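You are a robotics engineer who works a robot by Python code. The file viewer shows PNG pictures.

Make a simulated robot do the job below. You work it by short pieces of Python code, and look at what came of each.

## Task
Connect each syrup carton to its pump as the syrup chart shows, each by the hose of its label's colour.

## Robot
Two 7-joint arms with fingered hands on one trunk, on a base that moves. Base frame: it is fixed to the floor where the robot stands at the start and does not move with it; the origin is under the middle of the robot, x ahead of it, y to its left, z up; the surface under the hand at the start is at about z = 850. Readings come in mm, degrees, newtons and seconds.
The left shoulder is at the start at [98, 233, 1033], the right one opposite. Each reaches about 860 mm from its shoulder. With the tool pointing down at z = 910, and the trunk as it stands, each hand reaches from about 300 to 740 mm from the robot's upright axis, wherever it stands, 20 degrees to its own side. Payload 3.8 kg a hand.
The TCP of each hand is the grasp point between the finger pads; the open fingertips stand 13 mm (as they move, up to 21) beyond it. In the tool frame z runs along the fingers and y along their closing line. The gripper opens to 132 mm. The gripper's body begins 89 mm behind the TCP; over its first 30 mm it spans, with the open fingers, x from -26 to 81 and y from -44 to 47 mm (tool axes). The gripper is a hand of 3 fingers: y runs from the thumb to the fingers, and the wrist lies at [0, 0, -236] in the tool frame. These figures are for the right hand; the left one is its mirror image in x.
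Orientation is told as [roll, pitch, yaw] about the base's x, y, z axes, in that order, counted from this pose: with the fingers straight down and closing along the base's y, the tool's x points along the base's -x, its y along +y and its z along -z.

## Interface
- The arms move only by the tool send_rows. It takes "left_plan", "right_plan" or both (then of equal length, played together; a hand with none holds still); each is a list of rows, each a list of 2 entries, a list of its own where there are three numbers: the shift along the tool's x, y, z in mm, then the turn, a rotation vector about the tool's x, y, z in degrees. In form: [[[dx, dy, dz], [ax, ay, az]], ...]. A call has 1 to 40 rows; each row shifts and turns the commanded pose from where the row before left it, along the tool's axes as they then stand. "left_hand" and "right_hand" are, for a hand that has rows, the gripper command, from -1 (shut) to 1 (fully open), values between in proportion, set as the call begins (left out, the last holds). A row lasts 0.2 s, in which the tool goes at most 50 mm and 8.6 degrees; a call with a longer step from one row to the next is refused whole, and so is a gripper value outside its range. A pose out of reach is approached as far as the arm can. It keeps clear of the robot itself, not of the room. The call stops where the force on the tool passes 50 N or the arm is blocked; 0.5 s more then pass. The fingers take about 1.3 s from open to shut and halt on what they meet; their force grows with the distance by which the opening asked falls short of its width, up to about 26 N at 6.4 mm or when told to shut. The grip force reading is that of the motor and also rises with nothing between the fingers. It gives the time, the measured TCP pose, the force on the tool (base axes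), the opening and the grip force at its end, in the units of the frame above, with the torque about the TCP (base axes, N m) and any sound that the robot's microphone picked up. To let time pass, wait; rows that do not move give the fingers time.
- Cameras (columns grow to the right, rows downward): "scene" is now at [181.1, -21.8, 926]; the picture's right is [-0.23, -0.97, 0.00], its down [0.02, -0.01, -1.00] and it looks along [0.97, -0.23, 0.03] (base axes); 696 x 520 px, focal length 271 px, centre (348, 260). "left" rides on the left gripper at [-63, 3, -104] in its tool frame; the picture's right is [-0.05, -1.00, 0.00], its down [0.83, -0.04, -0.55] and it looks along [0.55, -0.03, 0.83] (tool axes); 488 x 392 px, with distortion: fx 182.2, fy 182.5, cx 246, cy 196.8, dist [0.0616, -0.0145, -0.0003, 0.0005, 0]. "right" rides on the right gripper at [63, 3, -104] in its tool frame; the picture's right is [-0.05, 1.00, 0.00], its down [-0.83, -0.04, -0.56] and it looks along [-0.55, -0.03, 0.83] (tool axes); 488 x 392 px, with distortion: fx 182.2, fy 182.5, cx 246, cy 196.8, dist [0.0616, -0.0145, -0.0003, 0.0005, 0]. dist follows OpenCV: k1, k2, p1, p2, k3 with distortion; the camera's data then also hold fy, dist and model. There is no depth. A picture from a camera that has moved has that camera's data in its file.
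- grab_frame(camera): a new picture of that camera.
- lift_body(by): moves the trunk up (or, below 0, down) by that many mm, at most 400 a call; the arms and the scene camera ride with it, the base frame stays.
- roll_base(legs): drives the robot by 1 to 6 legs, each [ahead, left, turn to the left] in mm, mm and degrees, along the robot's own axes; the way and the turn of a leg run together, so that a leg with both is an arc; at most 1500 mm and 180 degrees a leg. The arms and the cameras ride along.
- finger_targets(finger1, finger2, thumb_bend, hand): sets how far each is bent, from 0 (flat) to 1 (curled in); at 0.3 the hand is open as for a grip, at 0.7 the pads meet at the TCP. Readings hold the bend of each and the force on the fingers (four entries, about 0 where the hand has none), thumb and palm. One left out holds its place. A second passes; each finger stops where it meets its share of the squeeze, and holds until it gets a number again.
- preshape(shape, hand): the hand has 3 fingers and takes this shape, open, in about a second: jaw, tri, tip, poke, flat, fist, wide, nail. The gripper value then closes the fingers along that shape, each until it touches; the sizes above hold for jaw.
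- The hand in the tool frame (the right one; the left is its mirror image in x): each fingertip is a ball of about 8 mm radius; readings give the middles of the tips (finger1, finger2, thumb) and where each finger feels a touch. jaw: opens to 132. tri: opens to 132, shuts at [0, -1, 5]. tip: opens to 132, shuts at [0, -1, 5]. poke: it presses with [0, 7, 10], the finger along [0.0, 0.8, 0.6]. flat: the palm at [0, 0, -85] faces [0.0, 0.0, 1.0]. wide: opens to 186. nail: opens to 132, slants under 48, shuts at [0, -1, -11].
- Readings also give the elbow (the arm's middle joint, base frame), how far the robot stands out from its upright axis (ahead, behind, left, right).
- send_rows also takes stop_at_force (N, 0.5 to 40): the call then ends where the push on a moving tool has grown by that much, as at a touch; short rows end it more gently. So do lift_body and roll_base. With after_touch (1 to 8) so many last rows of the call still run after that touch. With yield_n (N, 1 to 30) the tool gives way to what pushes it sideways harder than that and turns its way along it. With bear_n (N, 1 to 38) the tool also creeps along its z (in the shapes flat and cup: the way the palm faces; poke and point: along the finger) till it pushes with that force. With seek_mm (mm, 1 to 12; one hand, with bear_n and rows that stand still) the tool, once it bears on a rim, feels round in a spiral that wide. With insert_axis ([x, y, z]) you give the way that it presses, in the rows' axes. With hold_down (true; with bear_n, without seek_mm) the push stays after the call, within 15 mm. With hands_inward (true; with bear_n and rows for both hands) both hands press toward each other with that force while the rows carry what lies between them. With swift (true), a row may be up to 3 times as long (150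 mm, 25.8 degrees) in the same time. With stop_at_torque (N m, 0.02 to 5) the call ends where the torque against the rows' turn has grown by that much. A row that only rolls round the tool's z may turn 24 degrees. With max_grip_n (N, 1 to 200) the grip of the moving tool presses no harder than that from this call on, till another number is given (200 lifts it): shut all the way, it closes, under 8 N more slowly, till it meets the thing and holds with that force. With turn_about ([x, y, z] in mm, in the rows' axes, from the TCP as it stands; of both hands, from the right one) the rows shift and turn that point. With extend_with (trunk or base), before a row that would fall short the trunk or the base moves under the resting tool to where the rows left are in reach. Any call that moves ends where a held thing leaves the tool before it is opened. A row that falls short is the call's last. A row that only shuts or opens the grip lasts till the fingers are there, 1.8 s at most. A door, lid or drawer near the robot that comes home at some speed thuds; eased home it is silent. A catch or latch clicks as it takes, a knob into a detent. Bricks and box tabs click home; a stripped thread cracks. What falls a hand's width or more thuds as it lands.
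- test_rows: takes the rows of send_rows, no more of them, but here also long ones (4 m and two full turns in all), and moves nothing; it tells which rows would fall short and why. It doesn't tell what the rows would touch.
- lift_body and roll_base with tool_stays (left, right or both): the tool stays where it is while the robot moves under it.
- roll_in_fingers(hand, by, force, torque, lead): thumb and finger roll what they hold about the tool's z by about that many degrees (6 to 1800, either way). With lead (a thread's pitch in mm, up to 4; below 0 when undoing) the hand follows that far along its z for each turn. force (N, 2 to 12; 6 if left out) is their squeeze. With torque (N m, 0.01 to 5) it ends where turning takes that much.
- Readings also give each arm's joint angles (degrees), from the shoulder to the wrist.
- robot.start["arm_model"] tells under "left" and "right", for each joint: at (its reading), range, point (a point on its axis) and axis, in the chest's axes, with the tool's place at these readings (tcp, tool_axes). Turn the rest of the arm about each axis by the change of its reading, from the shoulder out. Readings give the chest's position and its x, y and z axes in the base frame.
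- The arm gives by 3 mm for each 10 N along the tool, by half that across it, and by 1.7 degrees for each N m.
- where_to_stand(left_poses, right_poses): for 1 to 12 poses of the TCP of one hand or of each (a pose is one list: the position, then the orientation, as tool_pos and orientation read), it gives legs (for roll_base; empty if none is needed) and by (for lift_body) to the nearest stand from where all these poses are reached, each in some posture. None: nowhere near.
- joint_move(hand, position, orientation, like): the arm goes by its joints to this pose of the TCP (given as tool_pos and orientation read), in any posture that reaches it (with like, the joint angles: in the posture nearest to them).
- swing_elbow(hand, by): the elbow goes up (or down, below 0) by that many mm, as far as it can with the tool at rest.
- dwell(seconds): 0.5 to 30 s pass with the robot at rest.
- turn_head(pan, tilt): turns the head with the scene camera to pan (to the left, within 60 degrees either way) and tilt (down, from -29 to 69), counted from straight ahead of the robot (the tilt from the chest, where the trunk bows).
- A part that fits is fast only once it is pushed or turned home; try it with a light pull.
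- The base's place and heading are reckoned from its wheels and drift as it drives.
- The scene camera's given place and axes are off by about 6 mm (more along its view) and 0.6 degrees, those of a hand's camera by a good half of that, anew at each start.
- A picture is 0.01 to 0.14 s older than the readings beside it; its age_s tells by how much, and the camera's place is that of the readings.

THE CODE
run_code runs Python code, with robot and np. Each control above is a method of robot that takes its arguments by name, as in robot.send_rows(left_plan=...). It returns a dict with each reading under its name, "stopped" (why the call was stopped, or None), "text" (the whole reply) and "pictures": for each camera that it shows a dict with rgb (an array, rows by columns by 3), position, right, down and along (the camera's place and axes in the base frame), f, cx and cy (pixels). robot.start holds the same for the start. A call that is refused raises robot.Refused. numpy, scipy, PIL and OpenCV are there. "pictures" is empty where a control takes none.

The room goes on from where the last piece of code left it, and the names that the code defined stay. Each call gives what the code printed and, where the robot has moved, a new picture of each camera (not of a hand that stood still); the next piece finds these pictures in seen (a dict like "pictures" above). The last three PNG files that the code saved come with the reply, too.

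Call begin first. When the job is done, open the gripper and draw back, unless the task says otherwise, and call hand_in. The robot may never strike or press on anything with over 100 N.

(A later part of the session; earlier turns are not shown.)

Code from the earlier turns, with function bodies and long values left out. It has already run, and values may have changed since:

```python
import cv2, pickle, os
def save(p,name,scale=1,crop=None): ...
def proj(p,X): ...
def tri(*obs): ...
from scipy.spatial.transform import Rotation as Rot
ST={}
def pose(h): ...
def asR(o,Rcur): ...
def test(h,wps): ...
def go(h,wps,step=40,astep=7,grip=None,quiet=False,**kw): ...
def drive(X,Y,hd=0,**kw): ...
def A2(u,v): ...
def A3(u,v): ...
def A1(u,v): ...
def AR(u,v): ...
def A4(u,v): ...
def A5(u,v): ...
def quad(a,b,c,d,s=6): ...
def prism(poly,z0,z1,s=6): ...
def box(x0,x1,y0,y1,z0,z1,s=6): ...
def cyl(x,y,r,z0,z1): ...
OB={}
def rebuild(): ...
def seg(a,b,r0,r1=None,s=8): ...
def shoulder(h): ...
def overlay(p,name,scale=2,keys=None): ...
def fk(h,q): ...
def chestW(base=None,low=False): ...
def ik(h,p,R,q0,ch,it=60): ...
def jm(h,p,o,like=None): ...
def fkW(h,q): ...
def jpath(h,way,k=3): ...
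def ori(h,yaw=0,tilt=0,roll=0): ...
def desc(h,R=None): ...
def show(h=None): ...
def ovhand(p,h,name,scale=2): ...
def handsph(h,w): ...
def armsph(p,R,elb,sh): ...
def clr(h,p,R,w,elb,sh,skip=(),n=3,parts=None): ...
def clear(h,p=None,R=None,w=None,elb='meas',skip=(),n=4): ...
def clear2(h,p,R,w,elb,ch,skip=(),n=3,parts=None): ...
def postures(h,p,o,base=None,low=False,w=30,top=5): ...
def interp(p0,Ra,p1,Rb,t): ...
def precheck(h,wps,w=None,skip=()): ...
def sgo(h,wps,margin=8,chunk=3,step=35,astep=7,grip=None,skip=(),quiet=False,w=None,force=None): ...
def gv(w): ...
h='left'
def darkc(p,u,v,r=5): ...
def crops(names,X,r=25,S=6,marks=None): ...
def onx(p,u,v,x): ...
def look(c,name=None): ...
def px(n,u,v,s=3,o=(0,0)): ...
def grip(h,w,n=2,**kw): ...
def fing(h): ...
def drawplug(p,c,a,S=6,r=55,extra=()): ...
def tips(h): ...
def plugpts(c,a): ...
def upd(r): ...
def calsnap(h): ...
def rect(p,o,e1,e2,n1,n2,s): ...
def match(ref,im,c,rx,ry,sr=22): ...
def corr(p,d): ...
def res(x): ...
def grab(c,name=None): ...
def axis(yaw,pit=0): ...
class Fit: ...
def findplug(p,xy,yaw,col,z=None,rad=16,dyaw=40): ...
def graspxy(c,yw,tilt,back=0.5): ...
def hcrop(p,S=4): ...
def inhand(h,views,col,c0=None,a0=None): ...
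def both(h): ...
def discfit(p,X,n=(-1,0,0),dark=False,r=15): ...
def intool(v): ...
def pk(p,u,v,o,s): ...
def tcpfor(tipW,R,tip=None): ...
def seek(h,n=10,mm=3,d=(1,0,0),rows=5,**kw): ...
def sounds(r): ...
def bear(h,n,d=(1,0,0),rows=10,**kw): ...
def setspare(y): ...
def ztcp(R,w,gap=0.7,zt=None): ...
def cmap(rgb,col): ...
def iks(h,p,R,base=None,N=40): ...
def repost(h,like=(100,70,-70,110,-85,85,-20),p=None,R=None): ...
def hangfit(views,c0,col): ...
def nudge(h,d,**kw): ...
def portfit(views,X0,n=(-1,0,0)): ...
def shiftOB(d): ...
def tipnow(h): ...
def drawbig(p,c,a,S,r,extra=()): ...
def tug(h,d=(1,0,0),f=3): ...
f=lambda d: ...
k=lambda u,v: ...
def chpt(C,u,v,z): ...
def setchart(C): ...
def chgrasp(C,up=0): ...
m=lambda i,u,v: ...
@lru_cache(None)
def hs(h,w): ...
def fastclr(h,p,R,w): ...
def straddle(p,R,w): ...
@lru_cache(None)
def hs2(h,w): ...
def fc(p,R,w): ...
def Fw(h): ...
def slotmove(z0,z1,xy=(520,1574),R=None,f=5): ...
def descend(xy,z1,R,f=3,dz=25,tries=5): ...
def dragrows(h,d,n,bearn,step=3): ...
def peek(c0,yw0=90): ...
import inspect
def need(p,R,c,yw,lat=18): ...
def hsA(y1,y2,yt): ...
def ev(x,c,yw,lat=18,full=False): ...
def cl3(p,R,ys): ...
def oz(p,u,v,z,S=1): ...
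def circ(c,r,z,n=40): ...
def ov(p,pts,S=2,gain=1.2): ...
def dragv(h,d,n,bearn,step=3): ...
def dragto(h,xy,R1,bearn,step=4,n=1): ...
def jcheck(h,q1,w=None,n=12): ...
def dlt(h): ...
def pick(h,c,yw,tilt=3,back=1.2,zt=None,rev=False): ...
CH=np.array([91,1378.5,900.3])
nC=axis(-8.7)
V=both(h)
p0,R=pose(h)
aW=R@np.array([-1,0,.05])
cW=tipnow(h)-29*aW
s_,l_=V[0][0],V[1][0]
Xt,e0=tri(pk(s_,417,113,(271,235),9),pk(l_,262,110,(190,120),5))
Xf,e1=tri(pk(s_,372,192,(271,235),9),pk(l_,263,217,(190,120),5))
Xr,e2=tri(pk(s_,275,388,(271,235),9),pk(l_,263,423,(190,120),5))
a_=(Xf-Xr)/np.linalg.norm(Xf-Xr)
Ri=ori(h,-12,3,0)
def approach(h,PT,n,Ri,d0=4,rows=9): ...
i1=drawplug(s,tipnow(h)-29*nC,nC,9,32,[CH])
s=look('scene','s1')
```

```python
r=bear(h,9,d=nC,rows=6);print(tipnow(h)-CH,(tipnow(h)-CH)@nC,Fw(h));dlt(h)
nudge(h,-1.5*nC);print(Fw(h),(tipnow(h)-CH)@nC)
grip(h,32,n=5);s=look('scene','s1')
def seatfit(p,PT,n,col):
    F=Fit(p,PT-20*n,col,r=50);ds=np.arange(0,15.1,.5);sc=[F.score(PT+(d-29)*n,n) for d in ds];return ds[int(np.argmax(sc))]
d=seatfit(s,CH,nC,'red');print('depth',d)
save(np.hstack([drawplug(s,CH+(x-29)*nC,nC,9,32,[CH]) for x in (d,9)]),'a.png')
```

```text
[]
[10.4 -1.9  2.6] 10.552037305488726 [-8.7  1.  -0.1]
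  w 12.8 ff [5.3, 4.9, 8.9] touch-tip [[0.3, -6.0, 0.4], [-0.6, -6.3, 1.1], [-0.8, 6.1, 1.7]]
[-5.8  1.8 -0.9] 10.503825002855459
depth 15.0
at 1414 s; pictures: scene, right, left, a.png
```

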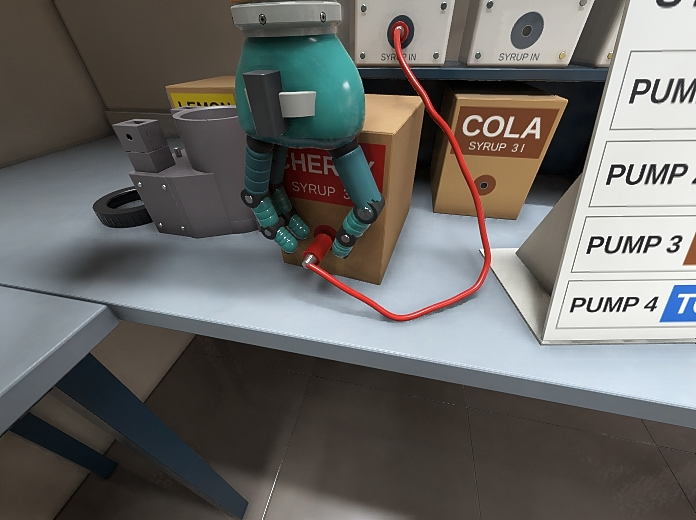

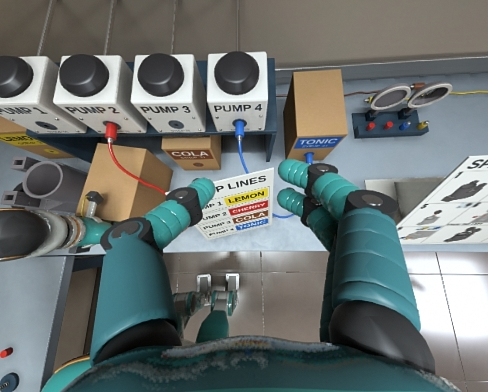

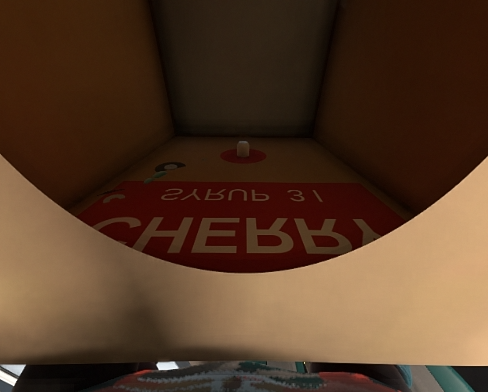

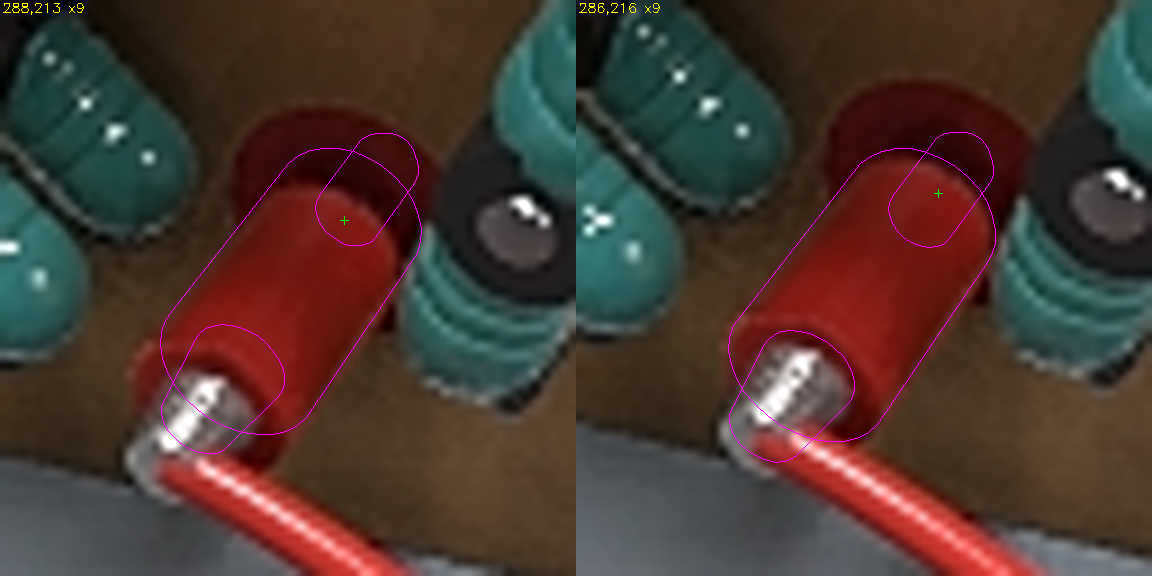

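```python
def regrip(h,PT,n,depth,R2,back=10):
    cW=PT+(depth-29)*n;p2=cW-back*n-4.6*R2[:,2]
    print(p2,clear(h,p2+5*n,R2,w=14))
    go(h,[(p2,R2)],step=3,astep=2,quiet=True);upd(robot.dwell(seconds=0.5));e=p2-pose(h)[0];print('err',e)
    if np.abs(e).max()>0.8: nudge(h,e)
    print(tips(h))
def press(h,n,f=19):
    grip(h,0,n=6,max_grip_n=18);dlt(h);p0=pose(h)[0];print(p0,Fw(h))
    r=bear(h,f,d=n,rows=12);print(pose(h)[0]-p0,Fw(h),r['stopped']);dlt(h);return 'snap' in r['text']
regrip(h,CH,nC,9,ori(h,-8.7,12,0))
ok=press(h,nC);print(ok)
if ok: tug(h,nC,f=3)
```

```text
[  60.4 1383.2  904.8] [(11, 'fing', 'cherry'), (14, 'cam', 'cherry'), (30, 'body', 'cherry'), (94, 'fing', 'cast')]
err [-1.5 -0.7  6.2]
[[  77.9 1404.9  903.2]
 [  54.5 1408.   898. ]
 [  58.9 1358.4  901.9]]
  w 11.2 ff [6.1, 6.1, 12.1] touch-tip [[0.7, -6.7, 0.9], [-4.0, -3.7, -0.3], [0.1, 6.4, 1.2]]
[  61.4 1383.   905.3] [-0.6 -0.1  0.6]
['heard: snap']
[12.7 -1.6 -1.5] [-14.7   2.7   1.7] None
  w 11.4 ff [9.5, 12.9, 17.8] touch-tip [[1.2, -6.2, 1.0], [-4.2, -2.7, 0.7], [0.3, 6.0, 0.4]]
True
tug (N, mm): [(-9.0, -0.2), (-4.6, -0.4), (-2.1, -1.1), (-2.2, -1.1), (-0.4, -1.2), (2.5, -1.4), (4.7, -1.6)]
at 1427 s; pictures: scene, left
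```

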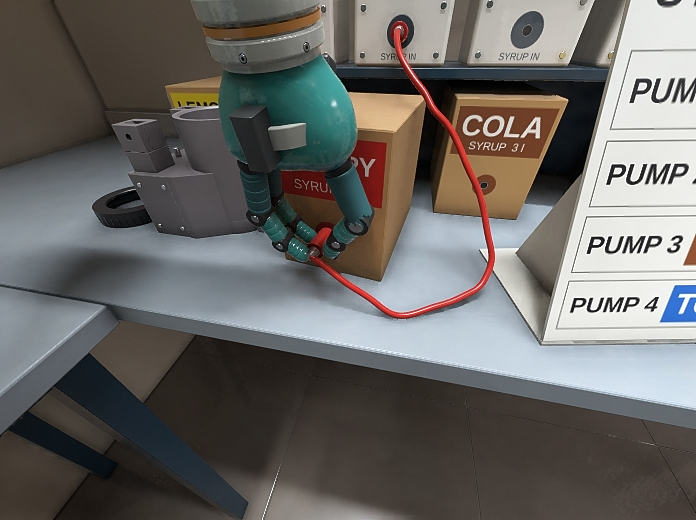

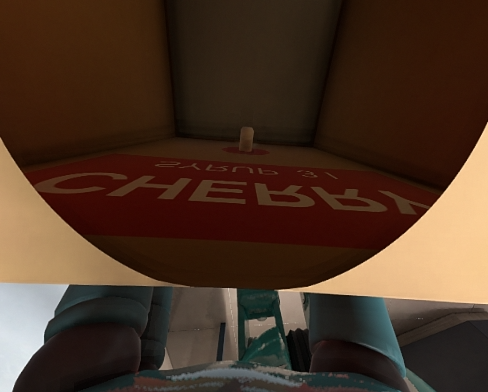

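```python
grip(h,44,n=6)
p0,R=pose(h)
assert sgo(h,[(p0+[-5,0,35],R),([25,1400,1000],ori(h,-9,18,0)),([30,1480,1090],ori(h,-9,10,0))],margin=3,w=44,step=15)
s=look('scene','s1')
print([oz(s,u,v,851) for u,v in((286,260),(378,281))])
save(np.hstack([drawplug(s,CH+(x-29)*nC,nC,9,32,[CH]) for x in (14,19)]),'a.png')
```

```text
left pos [  31.6 1479.4 1090.3] yaw/tilt/roll [-8.9  9.9  0.4] F [-0.7  0.4  0.3] w 44.9 gf 0.0 elb [-125. 1758. 1347.] q [114.  78. -85. 129. -74.  80. -25.]
    clear [(107, 'fing', 'cherry'), (133, 'fing', 'cast'), (196, 'body', 'cherry')]
[array([ 108.2, 1436. ,  851. ]), array([  90.1, 1321.5,  851. ])]
at 1439 s; pictures: scene, right, left, a.png
```

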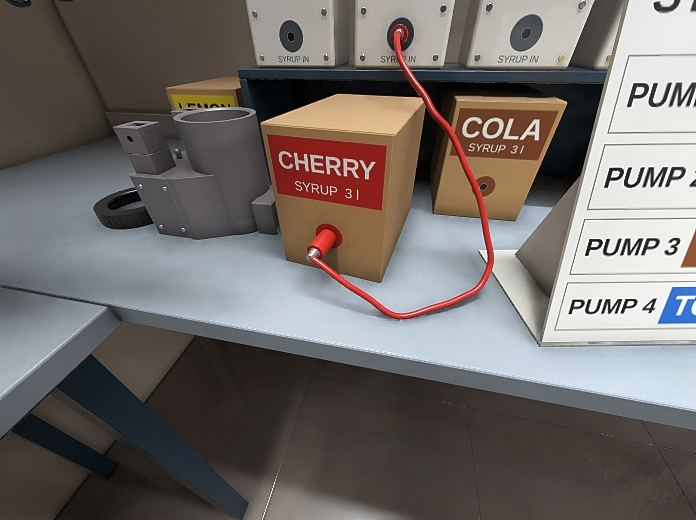

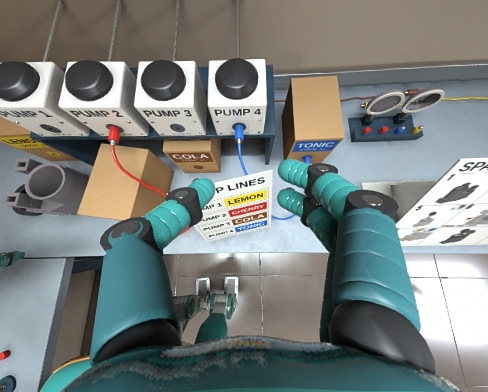

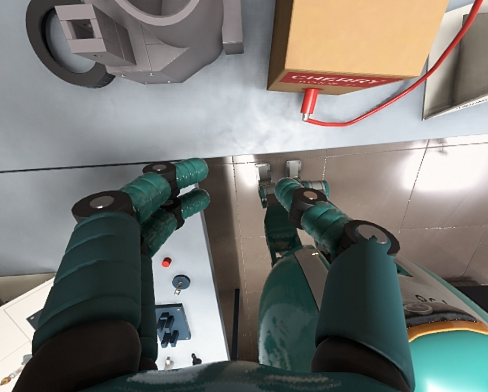

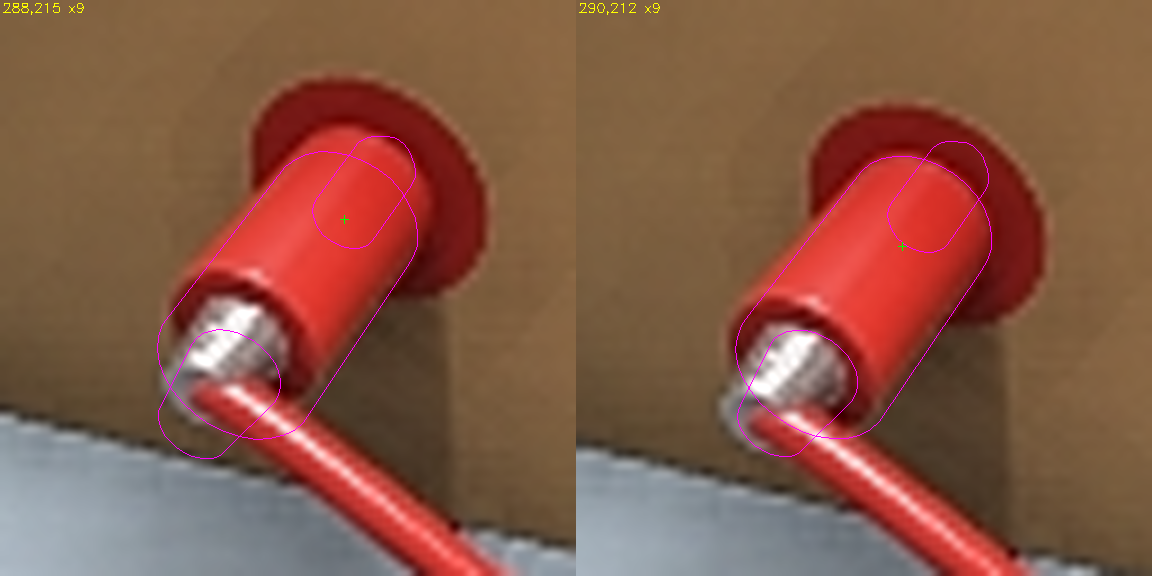

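```python
OB['cherry']=OB['cherry']+[4,3,0];rebuild()
assert sgo(h,[([70,1545,1200],ori(h,0,30,0)),([80,1545,1280],ori(h,0,45,0))],margin=8,w=44)
upd(robot.turn_head(pan=0,tilt=20))
drive(-325,560,0);show('left');show('right')
pl=look('left','m1');pr=look('right','m2')
save(cv2.resize(pl['rgb'],None,fx=2,fy=2,interpolation=cv2.INTER_CUBIC),'a.png');save(cv2.resize(pr['rgb'],None,fx=2,fy=2,interpolation=cv2.INTER_CUBIC),'b.png')
```

```text
left pos [  80.8 1547.1 1279.8] yaw/tilt/roll [-0.3 45.1 -0.1] F [ 0.1 -0.   1. ] w 44.9 gf 0.0 elb [-214. 1804. 1357.] q [126.  94. -74. 129. -86.  84. -25.]
    clear [(240, 'fing', 'pump1'), (274, 'fing', 'pump2'), (278, 'fing', 'cast')]
base [-319.   558.6   -0.9] None
left pos [  90.2  807.1 1279.1] yaw/tilt/roll [-0.4 45.2  0. ] F [-0.8 -0.6 -0.1] w 44.9 gf 0.0 elb [-202. 1064. 1355.] q [126.  94. -74. 129. -86.  84. -25.]
    clear [(190, 'fing', 'spare'), (236, 'fing', 'chart'), (280, 'body', 'spare')]
right pos [  73.4  303.9 1301. ] yaw/tilt/roll [-0.6 46.5 -0.6] F [ 0.2 -0.4  0.2] w 43.5 gf 0.1 elb [-229.   51. 1370.] q [137.  94. -81. 128. -84.  84. -26.]
    clear [(190, 'fing', 'spare'), (288, 'body', 'spare'), (292, 'cam', 'spare')]
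at 1451 s; pictures: scene, right, left, a.png, b.png
```

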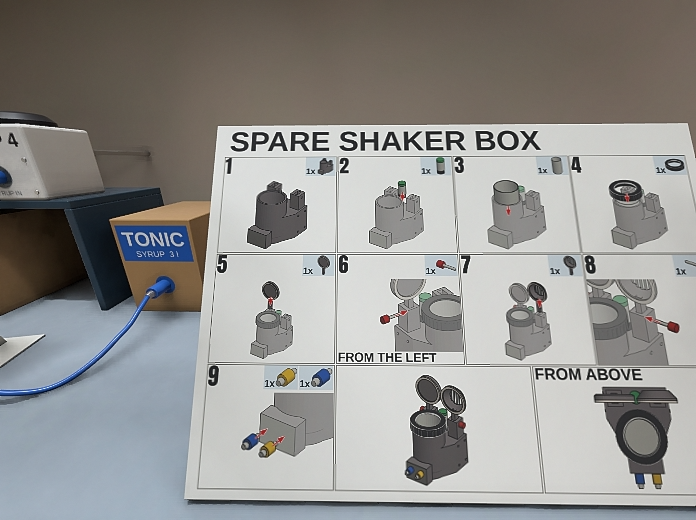

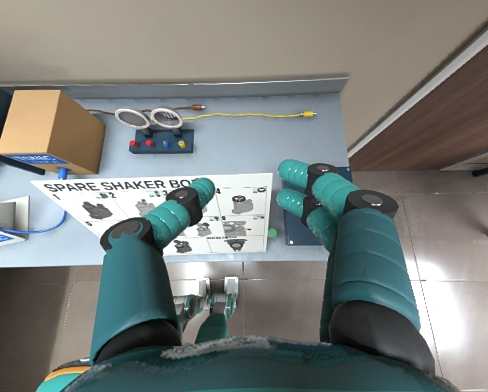

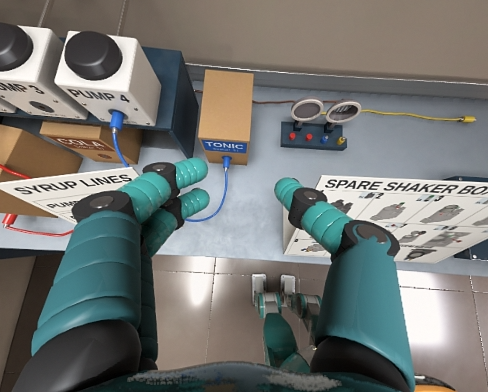

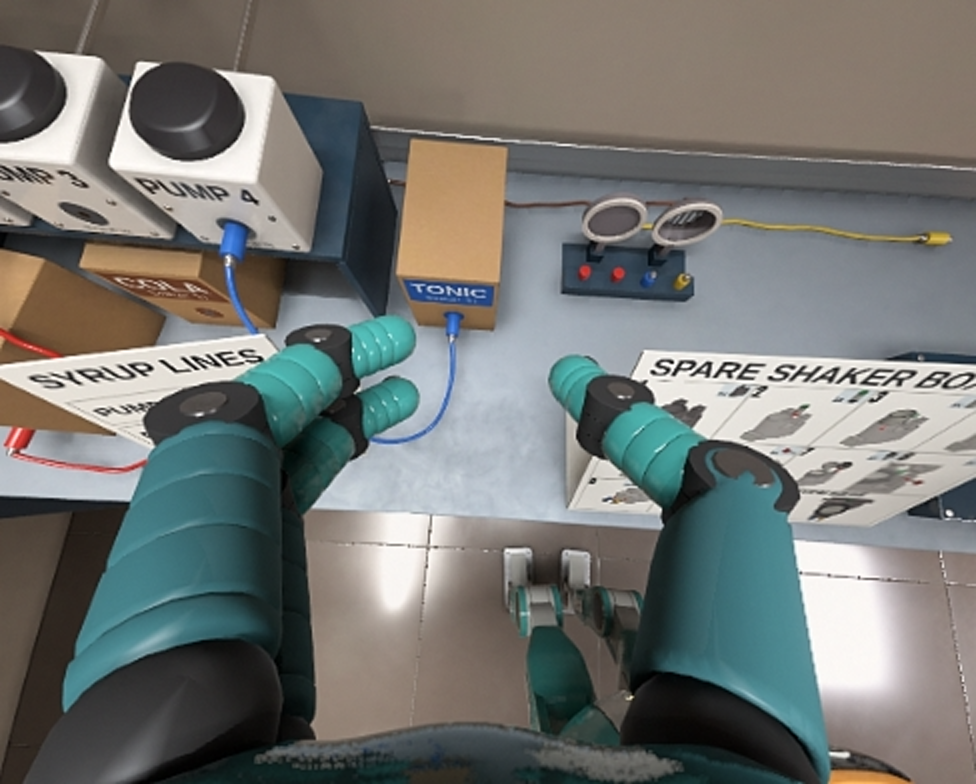

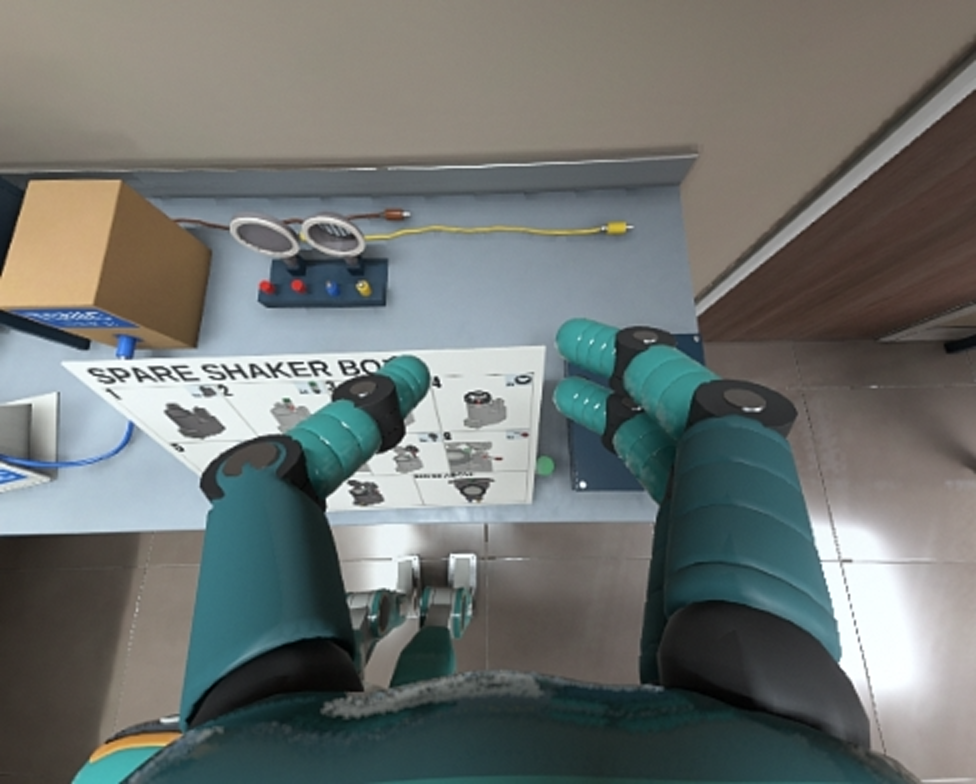

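```python
drive(-325,340,0);drive(-200,340,0)
g='right'
assert sgo(g,[([380,150,1230],ori(g,0,20,0))],margin=15,w=44,grip=gv(100))
assert sgo(h,[([400,560,1230],ori(h,0,20,0))],margin=15,w=44,grip=gv(100))
pl=look('left','m1');pr=look('right','m2')
save(cv2.resize(pl['rgb'],None,fx=2,fy=2,interpolation=cv2.INTER_CUBIC),'a.png');save(cv2.resize(pr['rgb'],None,fx=2,fy=2,interpolation=cv2.INTER_CUBIC),'b.png')
```

```text
base [-323.2  340.3   -0.2] None
base [-200.5  338.6    0. ] None
ABORT None 12.138961739279324 0.8732715986071374 []
right pos [ 281.1  120.4 1276.3] yaw/tilt/roll [ 0.3 34.2 -0.4] F [-1.1  1.2  0.4] w 97.1 gf 0.0 elb [ -26. -109. 1395.] q [131.  77. -88. 106. -81.  82. -34.]
    clear [(192, 'fing', 'spare'), (240, 'cam', 'spare'), (244, 'body', 'spare')]
Traceback (most recent call last):
  File "code192", line 3, in <module>
    assert sgo(g,[([380,150,1230],ori(g,0,20,0))],margin=15,w=44,grip=gv(100))
           ~~~^^^^^^^^^^^^^^^^^^^^^^^^^^^^^^^^^^^^^^^^^^^^^^^^^^^^^^^^^^^^^^^^
AssertionError
at 1457 s; pictures: scene, right, left
```

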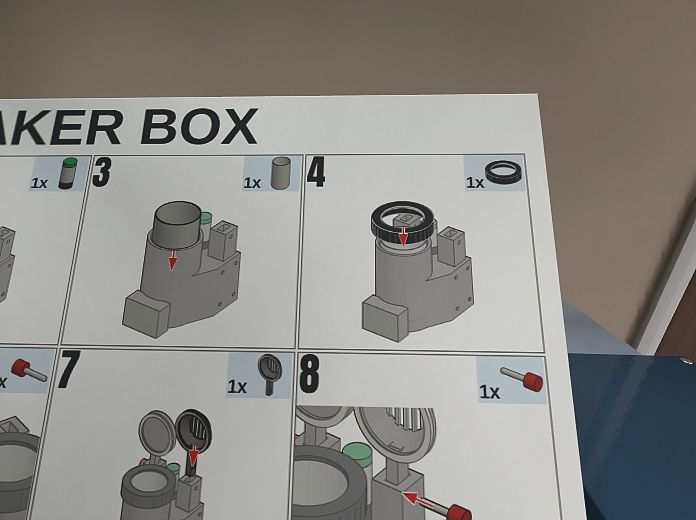

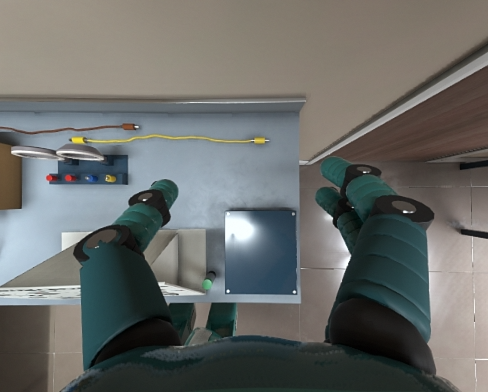

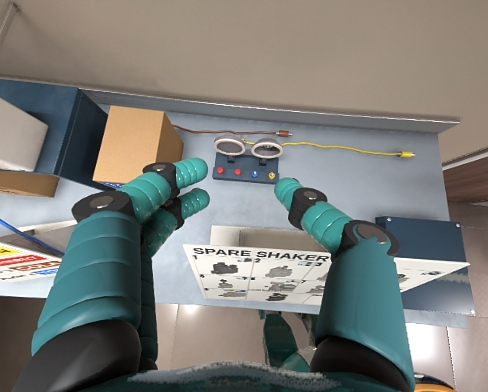

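```python
assert sgo(g,[([380,200,1170],ori(g,0,20,0))],margin=15,w=100)
assert sgo(h,[([400,560,1190],ori(h,0,20,0))],margin=15,w=100,grip=gv(100))
pl=look('left','m1');pr=look('right','m2')
def obpts(ks,n=6): return np.vstack([OB[k_][::n] for k_ in ks])
save(cv2.resize(pl['rgb'],None,fx=2,fy=2,interpolation=cv2.INTER_CUBIC),'a.png');save(cv2.resize(pr['rgb'],None,fx=2,fy=2,interpolation=cv2.INTER_CUBIC),'b.png')
for k_ in('spare','stand','rack','tonic'): print(k_,OB[k_].min(0),OB[k_].max(0))
```

```text
right pos [ 380.2  200.  1168.3] yaw/tilt/roll [-0.2 19.8  0.2] F [ 0.5 -0.3  0.6] w 97.9 gf 0.0 elb [  85.   -7. 1361.] q [119.  52. -90.  77. -77.  80. -40.]
    clear [(175, 'cam', 'wall'), (194, 'cam', 'spare'), (194, 'fing', 'wall')]
left pos [ 402.2  559.1 1189.8] yaw/tilt/roll [-0.2 19.9  0.3] F [-0.5  0.1 -0.6] w 99.9 gf 0.0 elb [  74.  717. 1342.] q [114.  57. -83.  70. -81.  86. -52.]
    clear [(153, 'cam', 'wall'), (172, 'fing', 'wall'), (181, 'fing', 'rack')]
spare [ 21.5 215.6 851. ] [ 210.5  685.6 1116. ]
stand [ 23.5  17.6 854. ] [275.5 252.6 895. ]
rack [346.5 496.6 851. ] [436.5 698.6 992. ]
tonic [285.5 800.6 851. ] [ 464.5  919.6 1002. ]
at 1464 s; pictures: scene, right, left, a.png, b.png
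```

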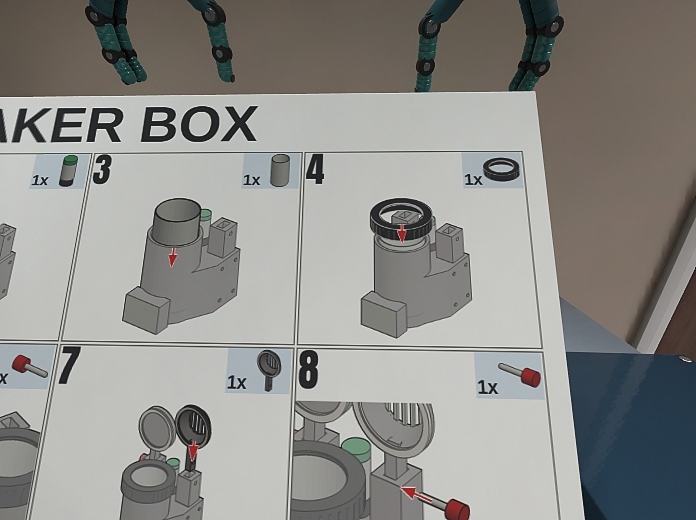

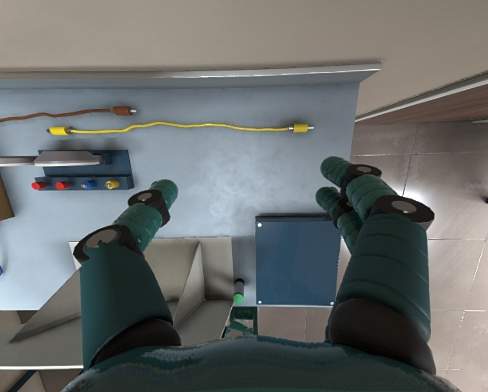

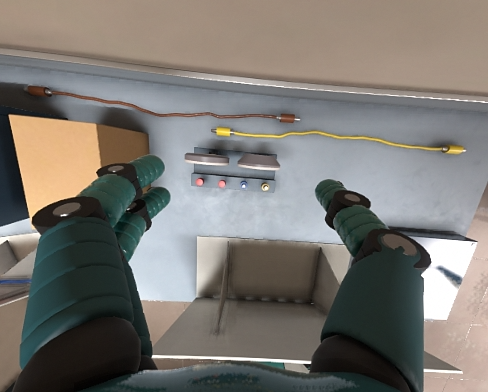

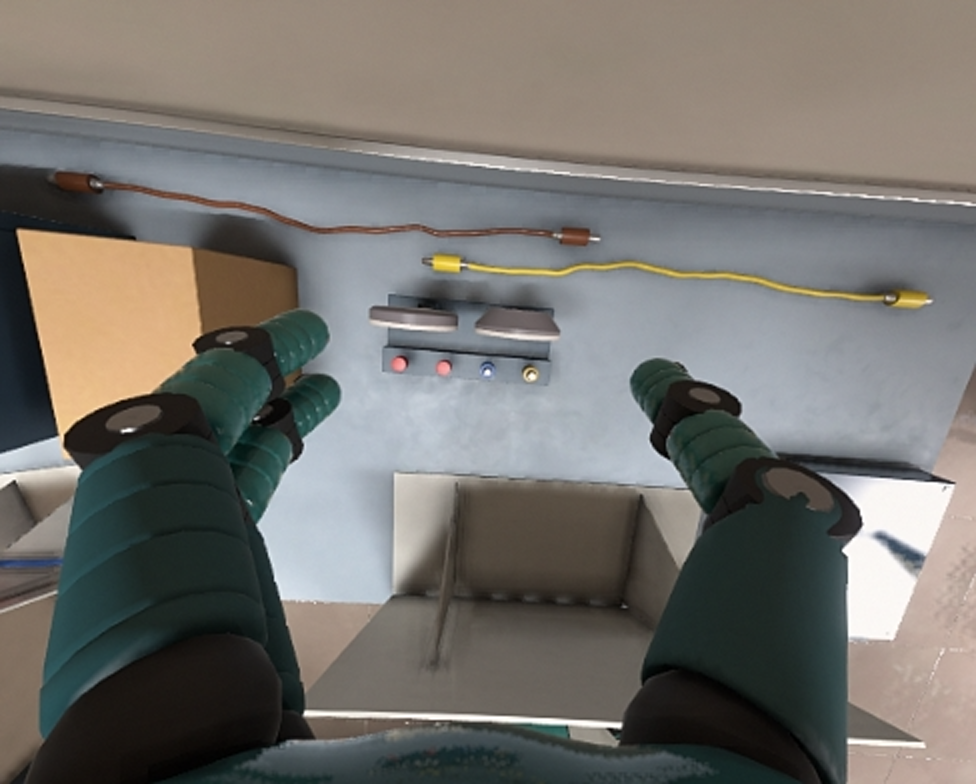

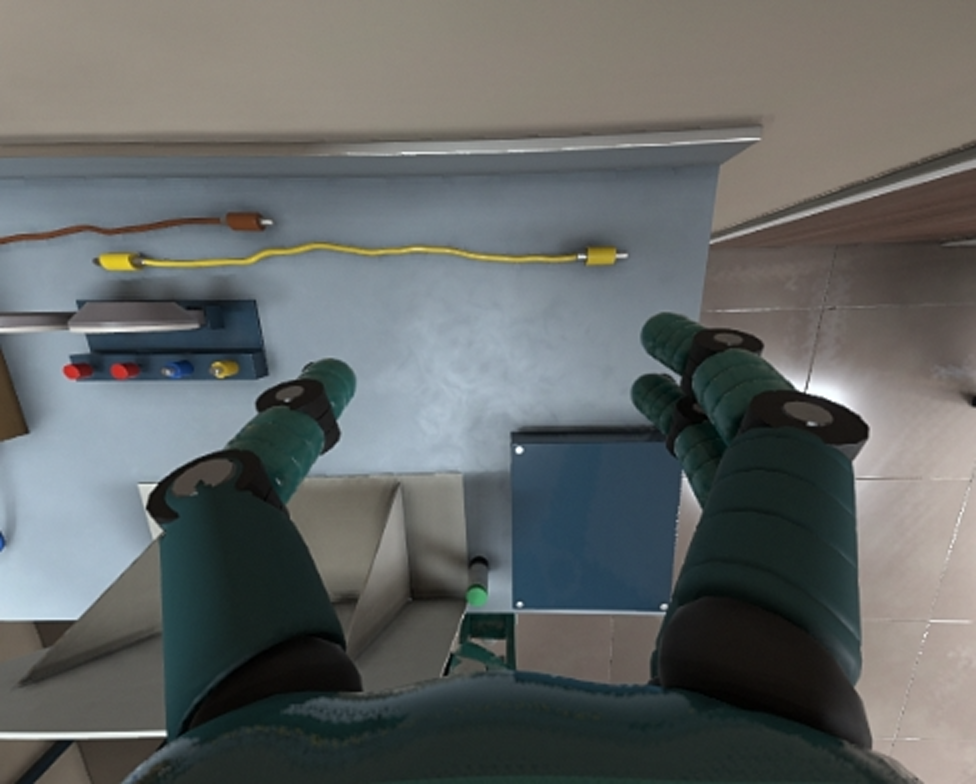

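```python
YA,yA=findplug(pr,oz(pr,601,256,860,2)[:2],-90,'yellow',rad=4,dyaw=10)
YB,yB=findplug(pl,oz(pl,447,263,860,2)[:2],90,'yellow',rad=4,dyaw=10)
BA,bA=findplug(pl,oz(pl,575,236,860,2)[:2],-90,'brown',rad=4,dyaw=10)
BB,bB=findplug(pl,oz(pl,76,181,860,2)[:2],90,'brown',rad=4,dyaw=10)
print('from other',oz(pl,908,299,860,2),oz(pr,118,262,860,2),oz(pr,245,221,860,2))
T2=lambda a,b:tri(px('m1',*a,2),px('m2',*b,2))
print('box',T2((952,483),(681,441)) if False else '',[oz(pr,u,v,895,2) for u,v in((511,443),(513,608),(672,610))],oz(pr,511,432,851,2))
print('pin',oz(pr,479,562,851,2),oz(pr,477,596,930,2))
print('rack',[oz(pl,u,v,865,2) for u,v in((388,296),(551,309),(548,386),(382,372))],T2((530,374),(224,369)),T2((560,330),(204,320)))
print('chart base',oz(pl,394,473,853,2),oz(pr,463,474,853,2),'top',oz(pl,926,746,1116,2),oz(pl,305,716,1116,2))
print('ledge',oz(pr,400,172,851,2),oz(pl,500,178,851,2),oz(pr,718,163,851,2),oz(pr,762,138,908,2))
print('tonic',[oz(pl,u,v,1002,2) for u,v in((192,247),(17,229))])
```

```text
plug [450.3  88.5 860. ] yaw -92.8 score 35
plug [468.3 612.2 860. ] yaw 88.6 score 27
plug [504.5 469.1 860. ] yaw -94.7 score 12
plug [517.3 998.1 860. ] yaw 90.8 score 93
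from other [454.6  85.5 860. ] [467.5 614.9 860. ] [503.3 468.8 860. ]
box  [array([250.6, 193.9, 895. ]), array([ 28.6, 200.7, 895. ]), array([ 23.8,   3.8, 895. ])] [248.1 192.9 851. ]
pin [ 61.4 244.9 851. ] [ 79.2 241.2 930. ]
rack [array([427.2, 678.2, 865. ]), array([424.3, 487.8, 865. ]), array([332.1, 482.3, 865. ]), array([337.6, 686.5, 865. ])] (array([349.6, 508.5, 887.3]), [0.1, 0.1]) (array([403.5, 486.4, 925.7]), [0.4, 0.4])
chart base [199.1 675.2 853. ] [193.9 257.7 853. ] top [ 159.   260.1 1116. ] [ 158.8  663.5 1116. ]
ledge [545.2 299.5 851. ] [560.1 556.4 851. ] [530.8 -29.3 851. ] [530.5 -34.4 908. ]
tonic [array([ 450.8,  786.1, 1002. ]), array([ 453.5,  906.7, 1002. ])]
at 1464 s; pictures: none, as the robot has not moved
```

```python
def moveOB(piv,ang,d,keys=None):
    Rz=Rot.from_euler('z',ang,degrees=True).as_matrix();piv=np.array([*piv,0.])
    for k_ in (keys or list(OB)): OB[k_]=(OB[k_]-piv)@Rz.T+piv+np.array([*d,0.])
    rebuild()
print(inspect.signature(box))
OB0={k_:v.copy() for k_,v in OB.items()}
moveOB((430,700),-1.5,(-12,-12));moveOB((0,0),0,(-8,0),['wall','lip'])
OB['pin']=cyl(68,243,12,851,950);rebuild()
Rp=ori(g,-92,0,28)
cab=np.array([oz(pr,u,v,854.5,2) for u,v in((577,257),(560,259),(535,261),(500,259))]);print(cab)
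xy=np.array([np.interp(135,cab[:,1],cab[:,0]),135])
grip(g,0,n=7,max_grip_n=25)
W=[([400,160,1050],ori(g,-50,10,10)),([440,135,930],Rp),([xy[0]-1,135,884],Rp)]
print(precheck(g,W,-16))
assert sgo(g,W,margin=8,w=-16)
p=look(g,'m1');save(ov(p,[[*t[:2],854.5] for t in tips(g)]),'a.png');print(tips(g))
```

```text
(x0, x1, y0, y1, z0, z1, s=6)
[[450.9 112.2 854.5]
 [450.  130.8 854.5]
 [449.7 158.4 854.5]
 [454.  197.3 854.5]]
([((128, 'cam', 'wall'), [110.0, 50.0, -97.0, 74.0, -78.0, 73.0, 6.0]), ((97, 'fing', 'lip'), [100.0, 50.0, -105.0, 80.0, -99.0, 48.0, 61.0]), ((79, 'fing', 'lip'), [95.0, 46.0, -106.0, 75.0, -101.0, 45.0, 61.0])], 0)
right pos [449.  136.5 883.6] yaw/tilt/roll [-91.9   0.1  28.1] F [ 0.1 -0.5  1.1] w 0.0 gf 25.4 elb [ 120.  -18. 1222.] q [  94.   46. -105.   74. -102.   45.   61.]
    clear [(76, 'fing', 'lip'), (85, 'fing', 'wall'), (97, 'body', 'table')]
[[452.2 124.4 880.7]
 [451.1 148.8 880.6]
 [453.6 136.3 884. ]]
at 1481 s; pictures: scene, right, a.png
```

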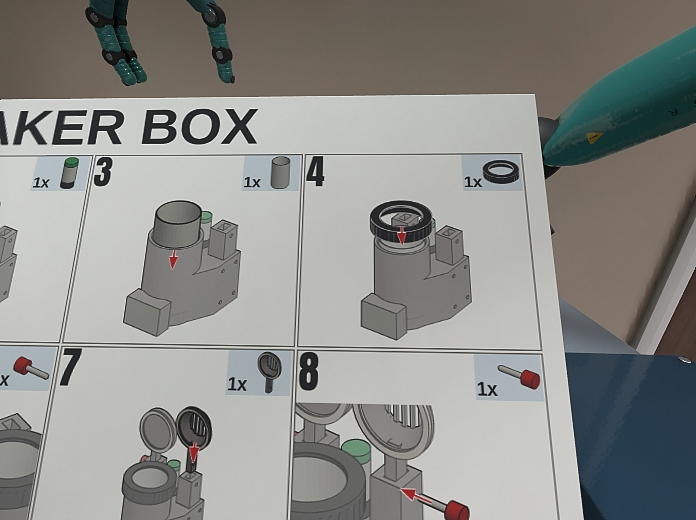

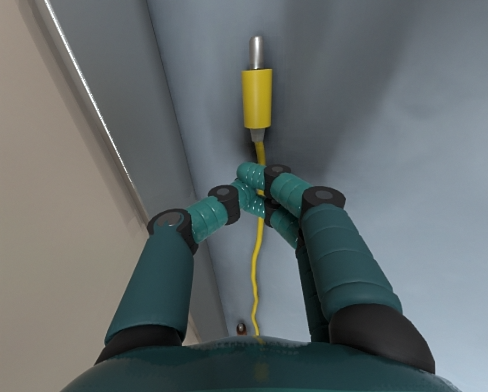

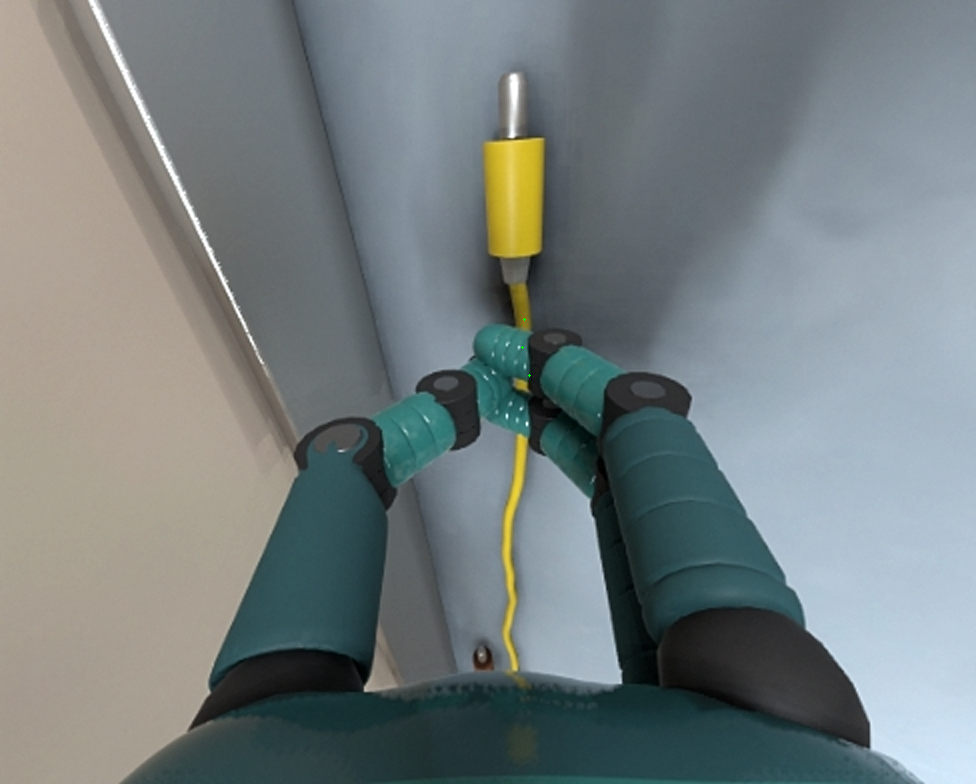

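```python
r=go(g,[([450,136,875],Rp),([450,136,862],Rp)],step=2.5,stop_at_force=2.5,quiet=True);print(tips(g))
ims=[]
for xy_,y_ in(((410,132),-97),((365,128),-102)):
    r=dragto(g,xy_,ori(g,y_,0,28),2.5,n=2);ims.append(look(g,'m1')['rgb'][:,120:390])
    if r['stopped'] or tips(g)[:,2].min()<859.5: break
p0,R=pose(g);go(g,[(p0+[0,0,14],R)],step=3,quiet=True)
assert sgo(g,[([368,90,930],ori(g,-100,3,0))],margin=8,w=36,grip=gv(36))
p=look(g,'m1');c,yw=findplug(p,[362,82],-100,'yellow')
save(np.hstack(ims),'b.png');save(drawplug(p,c,axis(yw),6,45),'a.png')
```

```text
[[449.8 124.7 869.8]
 [449.2 148.6 869.3]
 [450.8 137.1 871.4]]
[408.7 131.5 862.9] [-0.8  0.8  0. ] None [859.4 859.1 861.4]
right pos [368.1  89.  930.6] yaw/tilt/roll [-100.     3.4    0.1] F [-0.5 -0.  -1.3] w 35.0 gf 0.0 elb [ 111.  -27. 1245.] q [ 97.  49. -99.  66. -74.  76.  44.]
    clear [(82, 'fing', 'stand'), (132, 'fing', 'wall'), (134, 'fing', 'lip')]
plug [331.5 116.1 860. ] yaw -43.5 score -63
at 1494 s; pictures: scene, right, left, b.png, a.png
```

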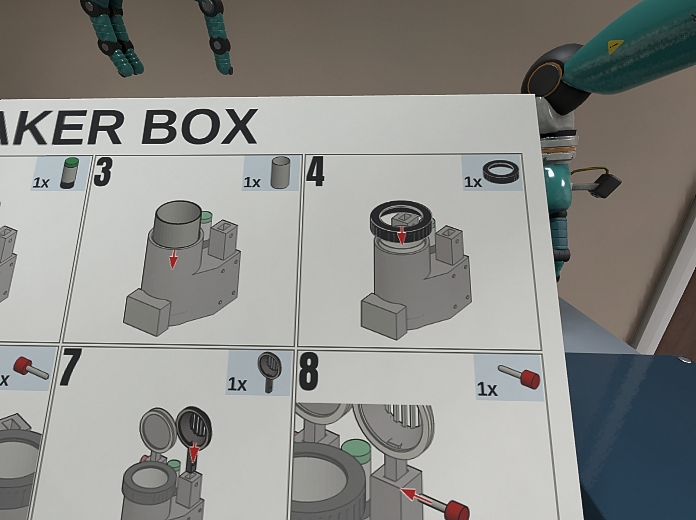

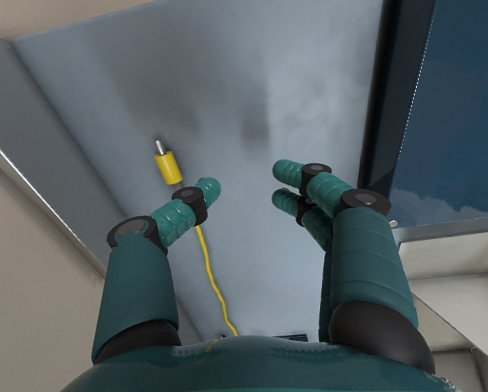

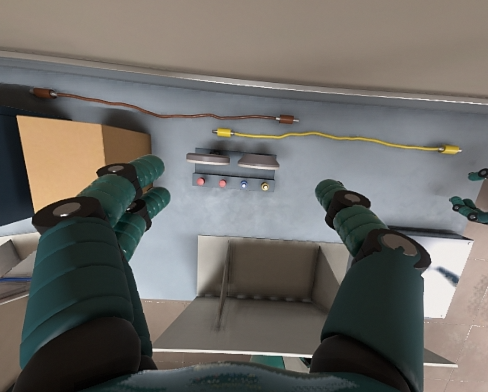

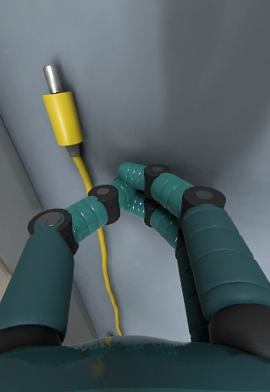

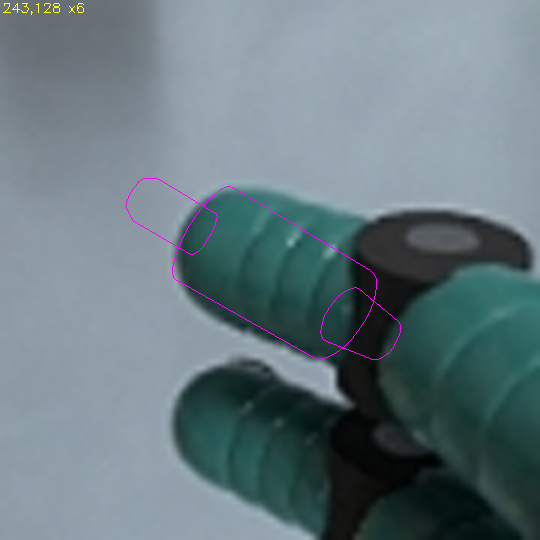

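```python
c,yw=findplug(p,oz(p,169,168,860)[:2],-90,'yellow',rad=4,dyaw=15)
grip(g,0,n=7,max_grip_n=25)
f0=c-axis(yw)*42
assert sgo(g,[([f0[0]+2,f0[1],890],Rp)],margin=8,w=-16)
p=look(g,'m1');c,yw=findplug(p,c[:2],yw,'yellow',rad=4,dyaw=8)
def cabX(p,Y,X0,col='yellow',z=855):
    xs=np.arange(X0-25,X0+25,.5);uv=proj(p,np.array([[x,Y,z] for x in xs]));im=p['rgb'].astype(np.float32)
    v=cv2.remap(im,uv[:,0].astype(np.float32)[None],uv[:,1].astype(np.float32)[None],cv2.INTER_LINEAR)[0]
    s=np.clip(v[:,0]-v[:,2]-8,0,None);return (xs*s).sum()/max(s.sum(),1e-6),s.max()
print([(Y,cabX(p,Y,c[0])) for Y in(115,125,135,150,165,180)]);print(tips(g))
save(ov(p,[[*t[:2],854.5] for t in tips(g)]),'a.png')
```

```text
plug [451.2  82.9 860. ] yaw -89.8 score 327
right pos [454.  125.2 889.4] yaw/tilt/roll [-91.6   0.2  28.2] F [0.  0.  0.1] w 0.0 gf 25.3 elb [ 116.  -24. 1223.] q [  95.   48. -104.   74. -101.   45.   59.]
    clear [(73, 'fing', 'lip'), (80, 'fing', 'wall'), (102, 'body', 'table')]
plug [453.3  85.  860. ] yaw -91.6 score 1081
[(115, (np.float64(455.6116433040274), np.float32(77.3916))), (125, (np.float64(446.6400419406936), np.float32(0.94921875))), (135, (np.float64(0.0), np.float32(0.0))), (150, (np.float64(457.3166594022532), np.float32(35.11328))), (165, (np.float64(0.0), np.float32(0.0))), (180, (np.float64(457.8440402566417), np.float32(1.8955078)))]
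[[452.2 113.6 884. ]
 [453.  136.8 884. ]
 [455.2 124.7 888.2]]
at 1502 s; pictures: scene, right, a.png
```

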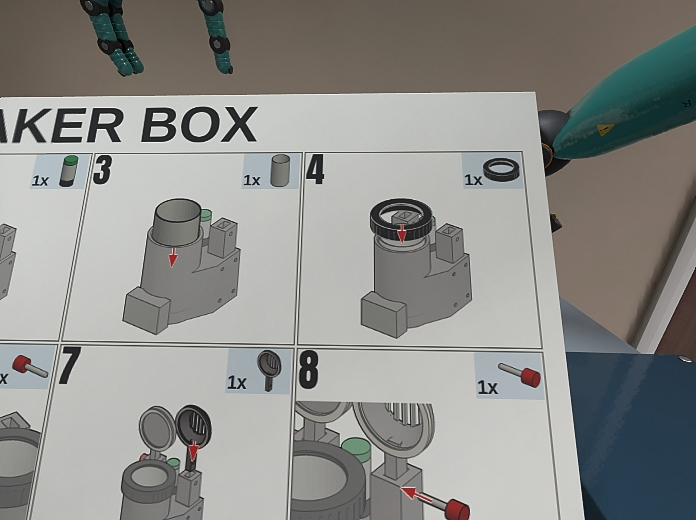

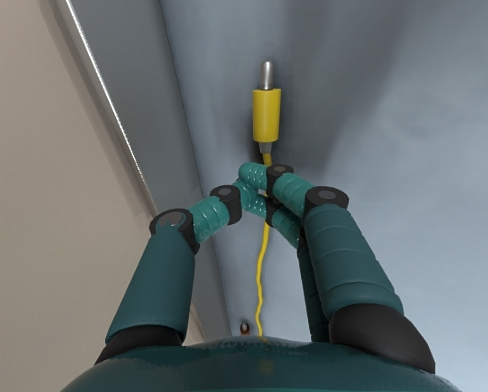

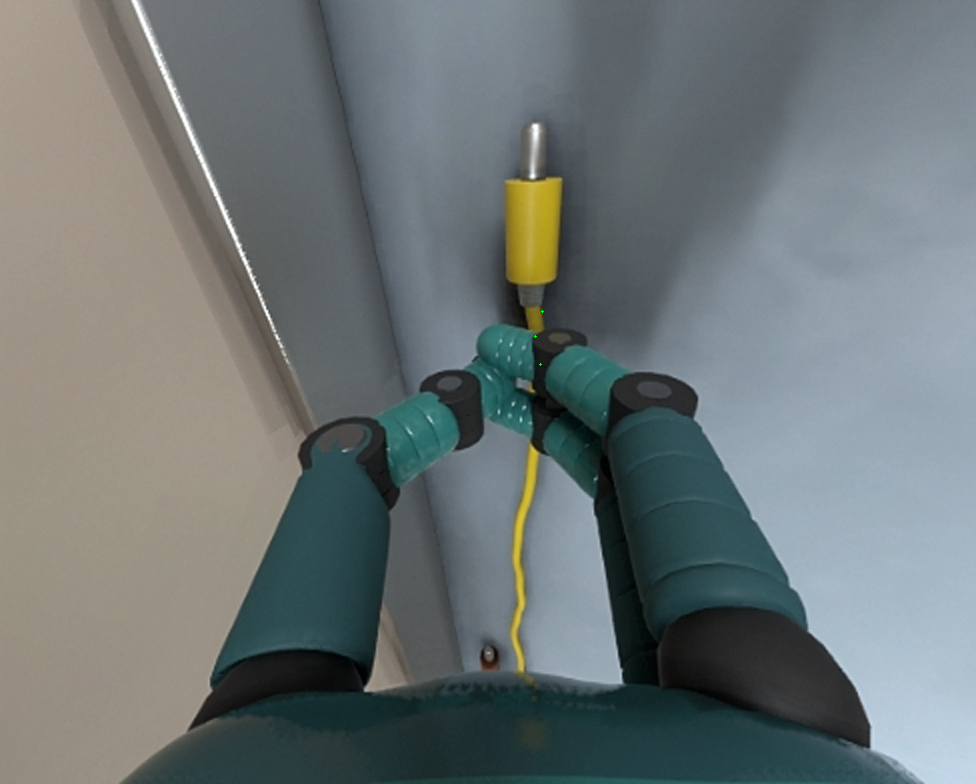

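```python
def tipsto(h,xy,z,R,**kw):
    off=(np.array(ST[h+'_fingertips'])[:2].mean(0))@R.T
    return go(h,[(np.array([*xy,z])-off,R)],quiet=True,**kw)
tipsto(g,(460.5,128),873,Rp,step=3);upd(robot.dwell(seconds=.5));print(tips(g))
e=np.array([460.5,128])-tips(g)[:2,:2].mean(0);nudge(g,[*e,0])
dragv(g,[-4,0,0],6,2.5);print(tips(g))
ims=[]
for xy_,y_ in(((435,124),-95),((400,120),-99),((365,118),-102)):
    r=dragto(g,xy_,ori(g,y_,0,28),2.5,n=1);ims.append(look(g,'m1')['rgb'][:,120:390])
    if r['stopped'] or tips(g)[:,2].min()<859.6: break
save(np.hstack(ims),'b.png')
```

```text
[[460.7 115.6 875.3]
 [461.5 138.8 875.3]
 [463.7 126.6 879.5]]
[456.7 128.1 870.4] [0.5 0.9 0.3] None
 w 0.0 gf 24.9 ff [0.0, 0.1, 0.0, 0.0, 0.0, 0.1] tips [[12.2, 1.8, 3.8], [-12.1, 1.7, 4.0], [-0.2, -0.4, 1.4]] touch None
[[456.5 115.9 866.2]
 [457.6 140.2 866.1]
 [457.8 128.3 869.4]]
[435.6 124.5 867.1] [0.6 0.2 2.2] None [863.8 865.1 866. ]
[399.8 117.9 866.7] [ 0.9 -0.   2.1] None [863.5 864.7 865.7]
[365.6 119.8 866.5] [1.6 0.4 2.2] None [863.5 864.5 865.5]
at 1521 s; pictures: scene, right, b.png
```

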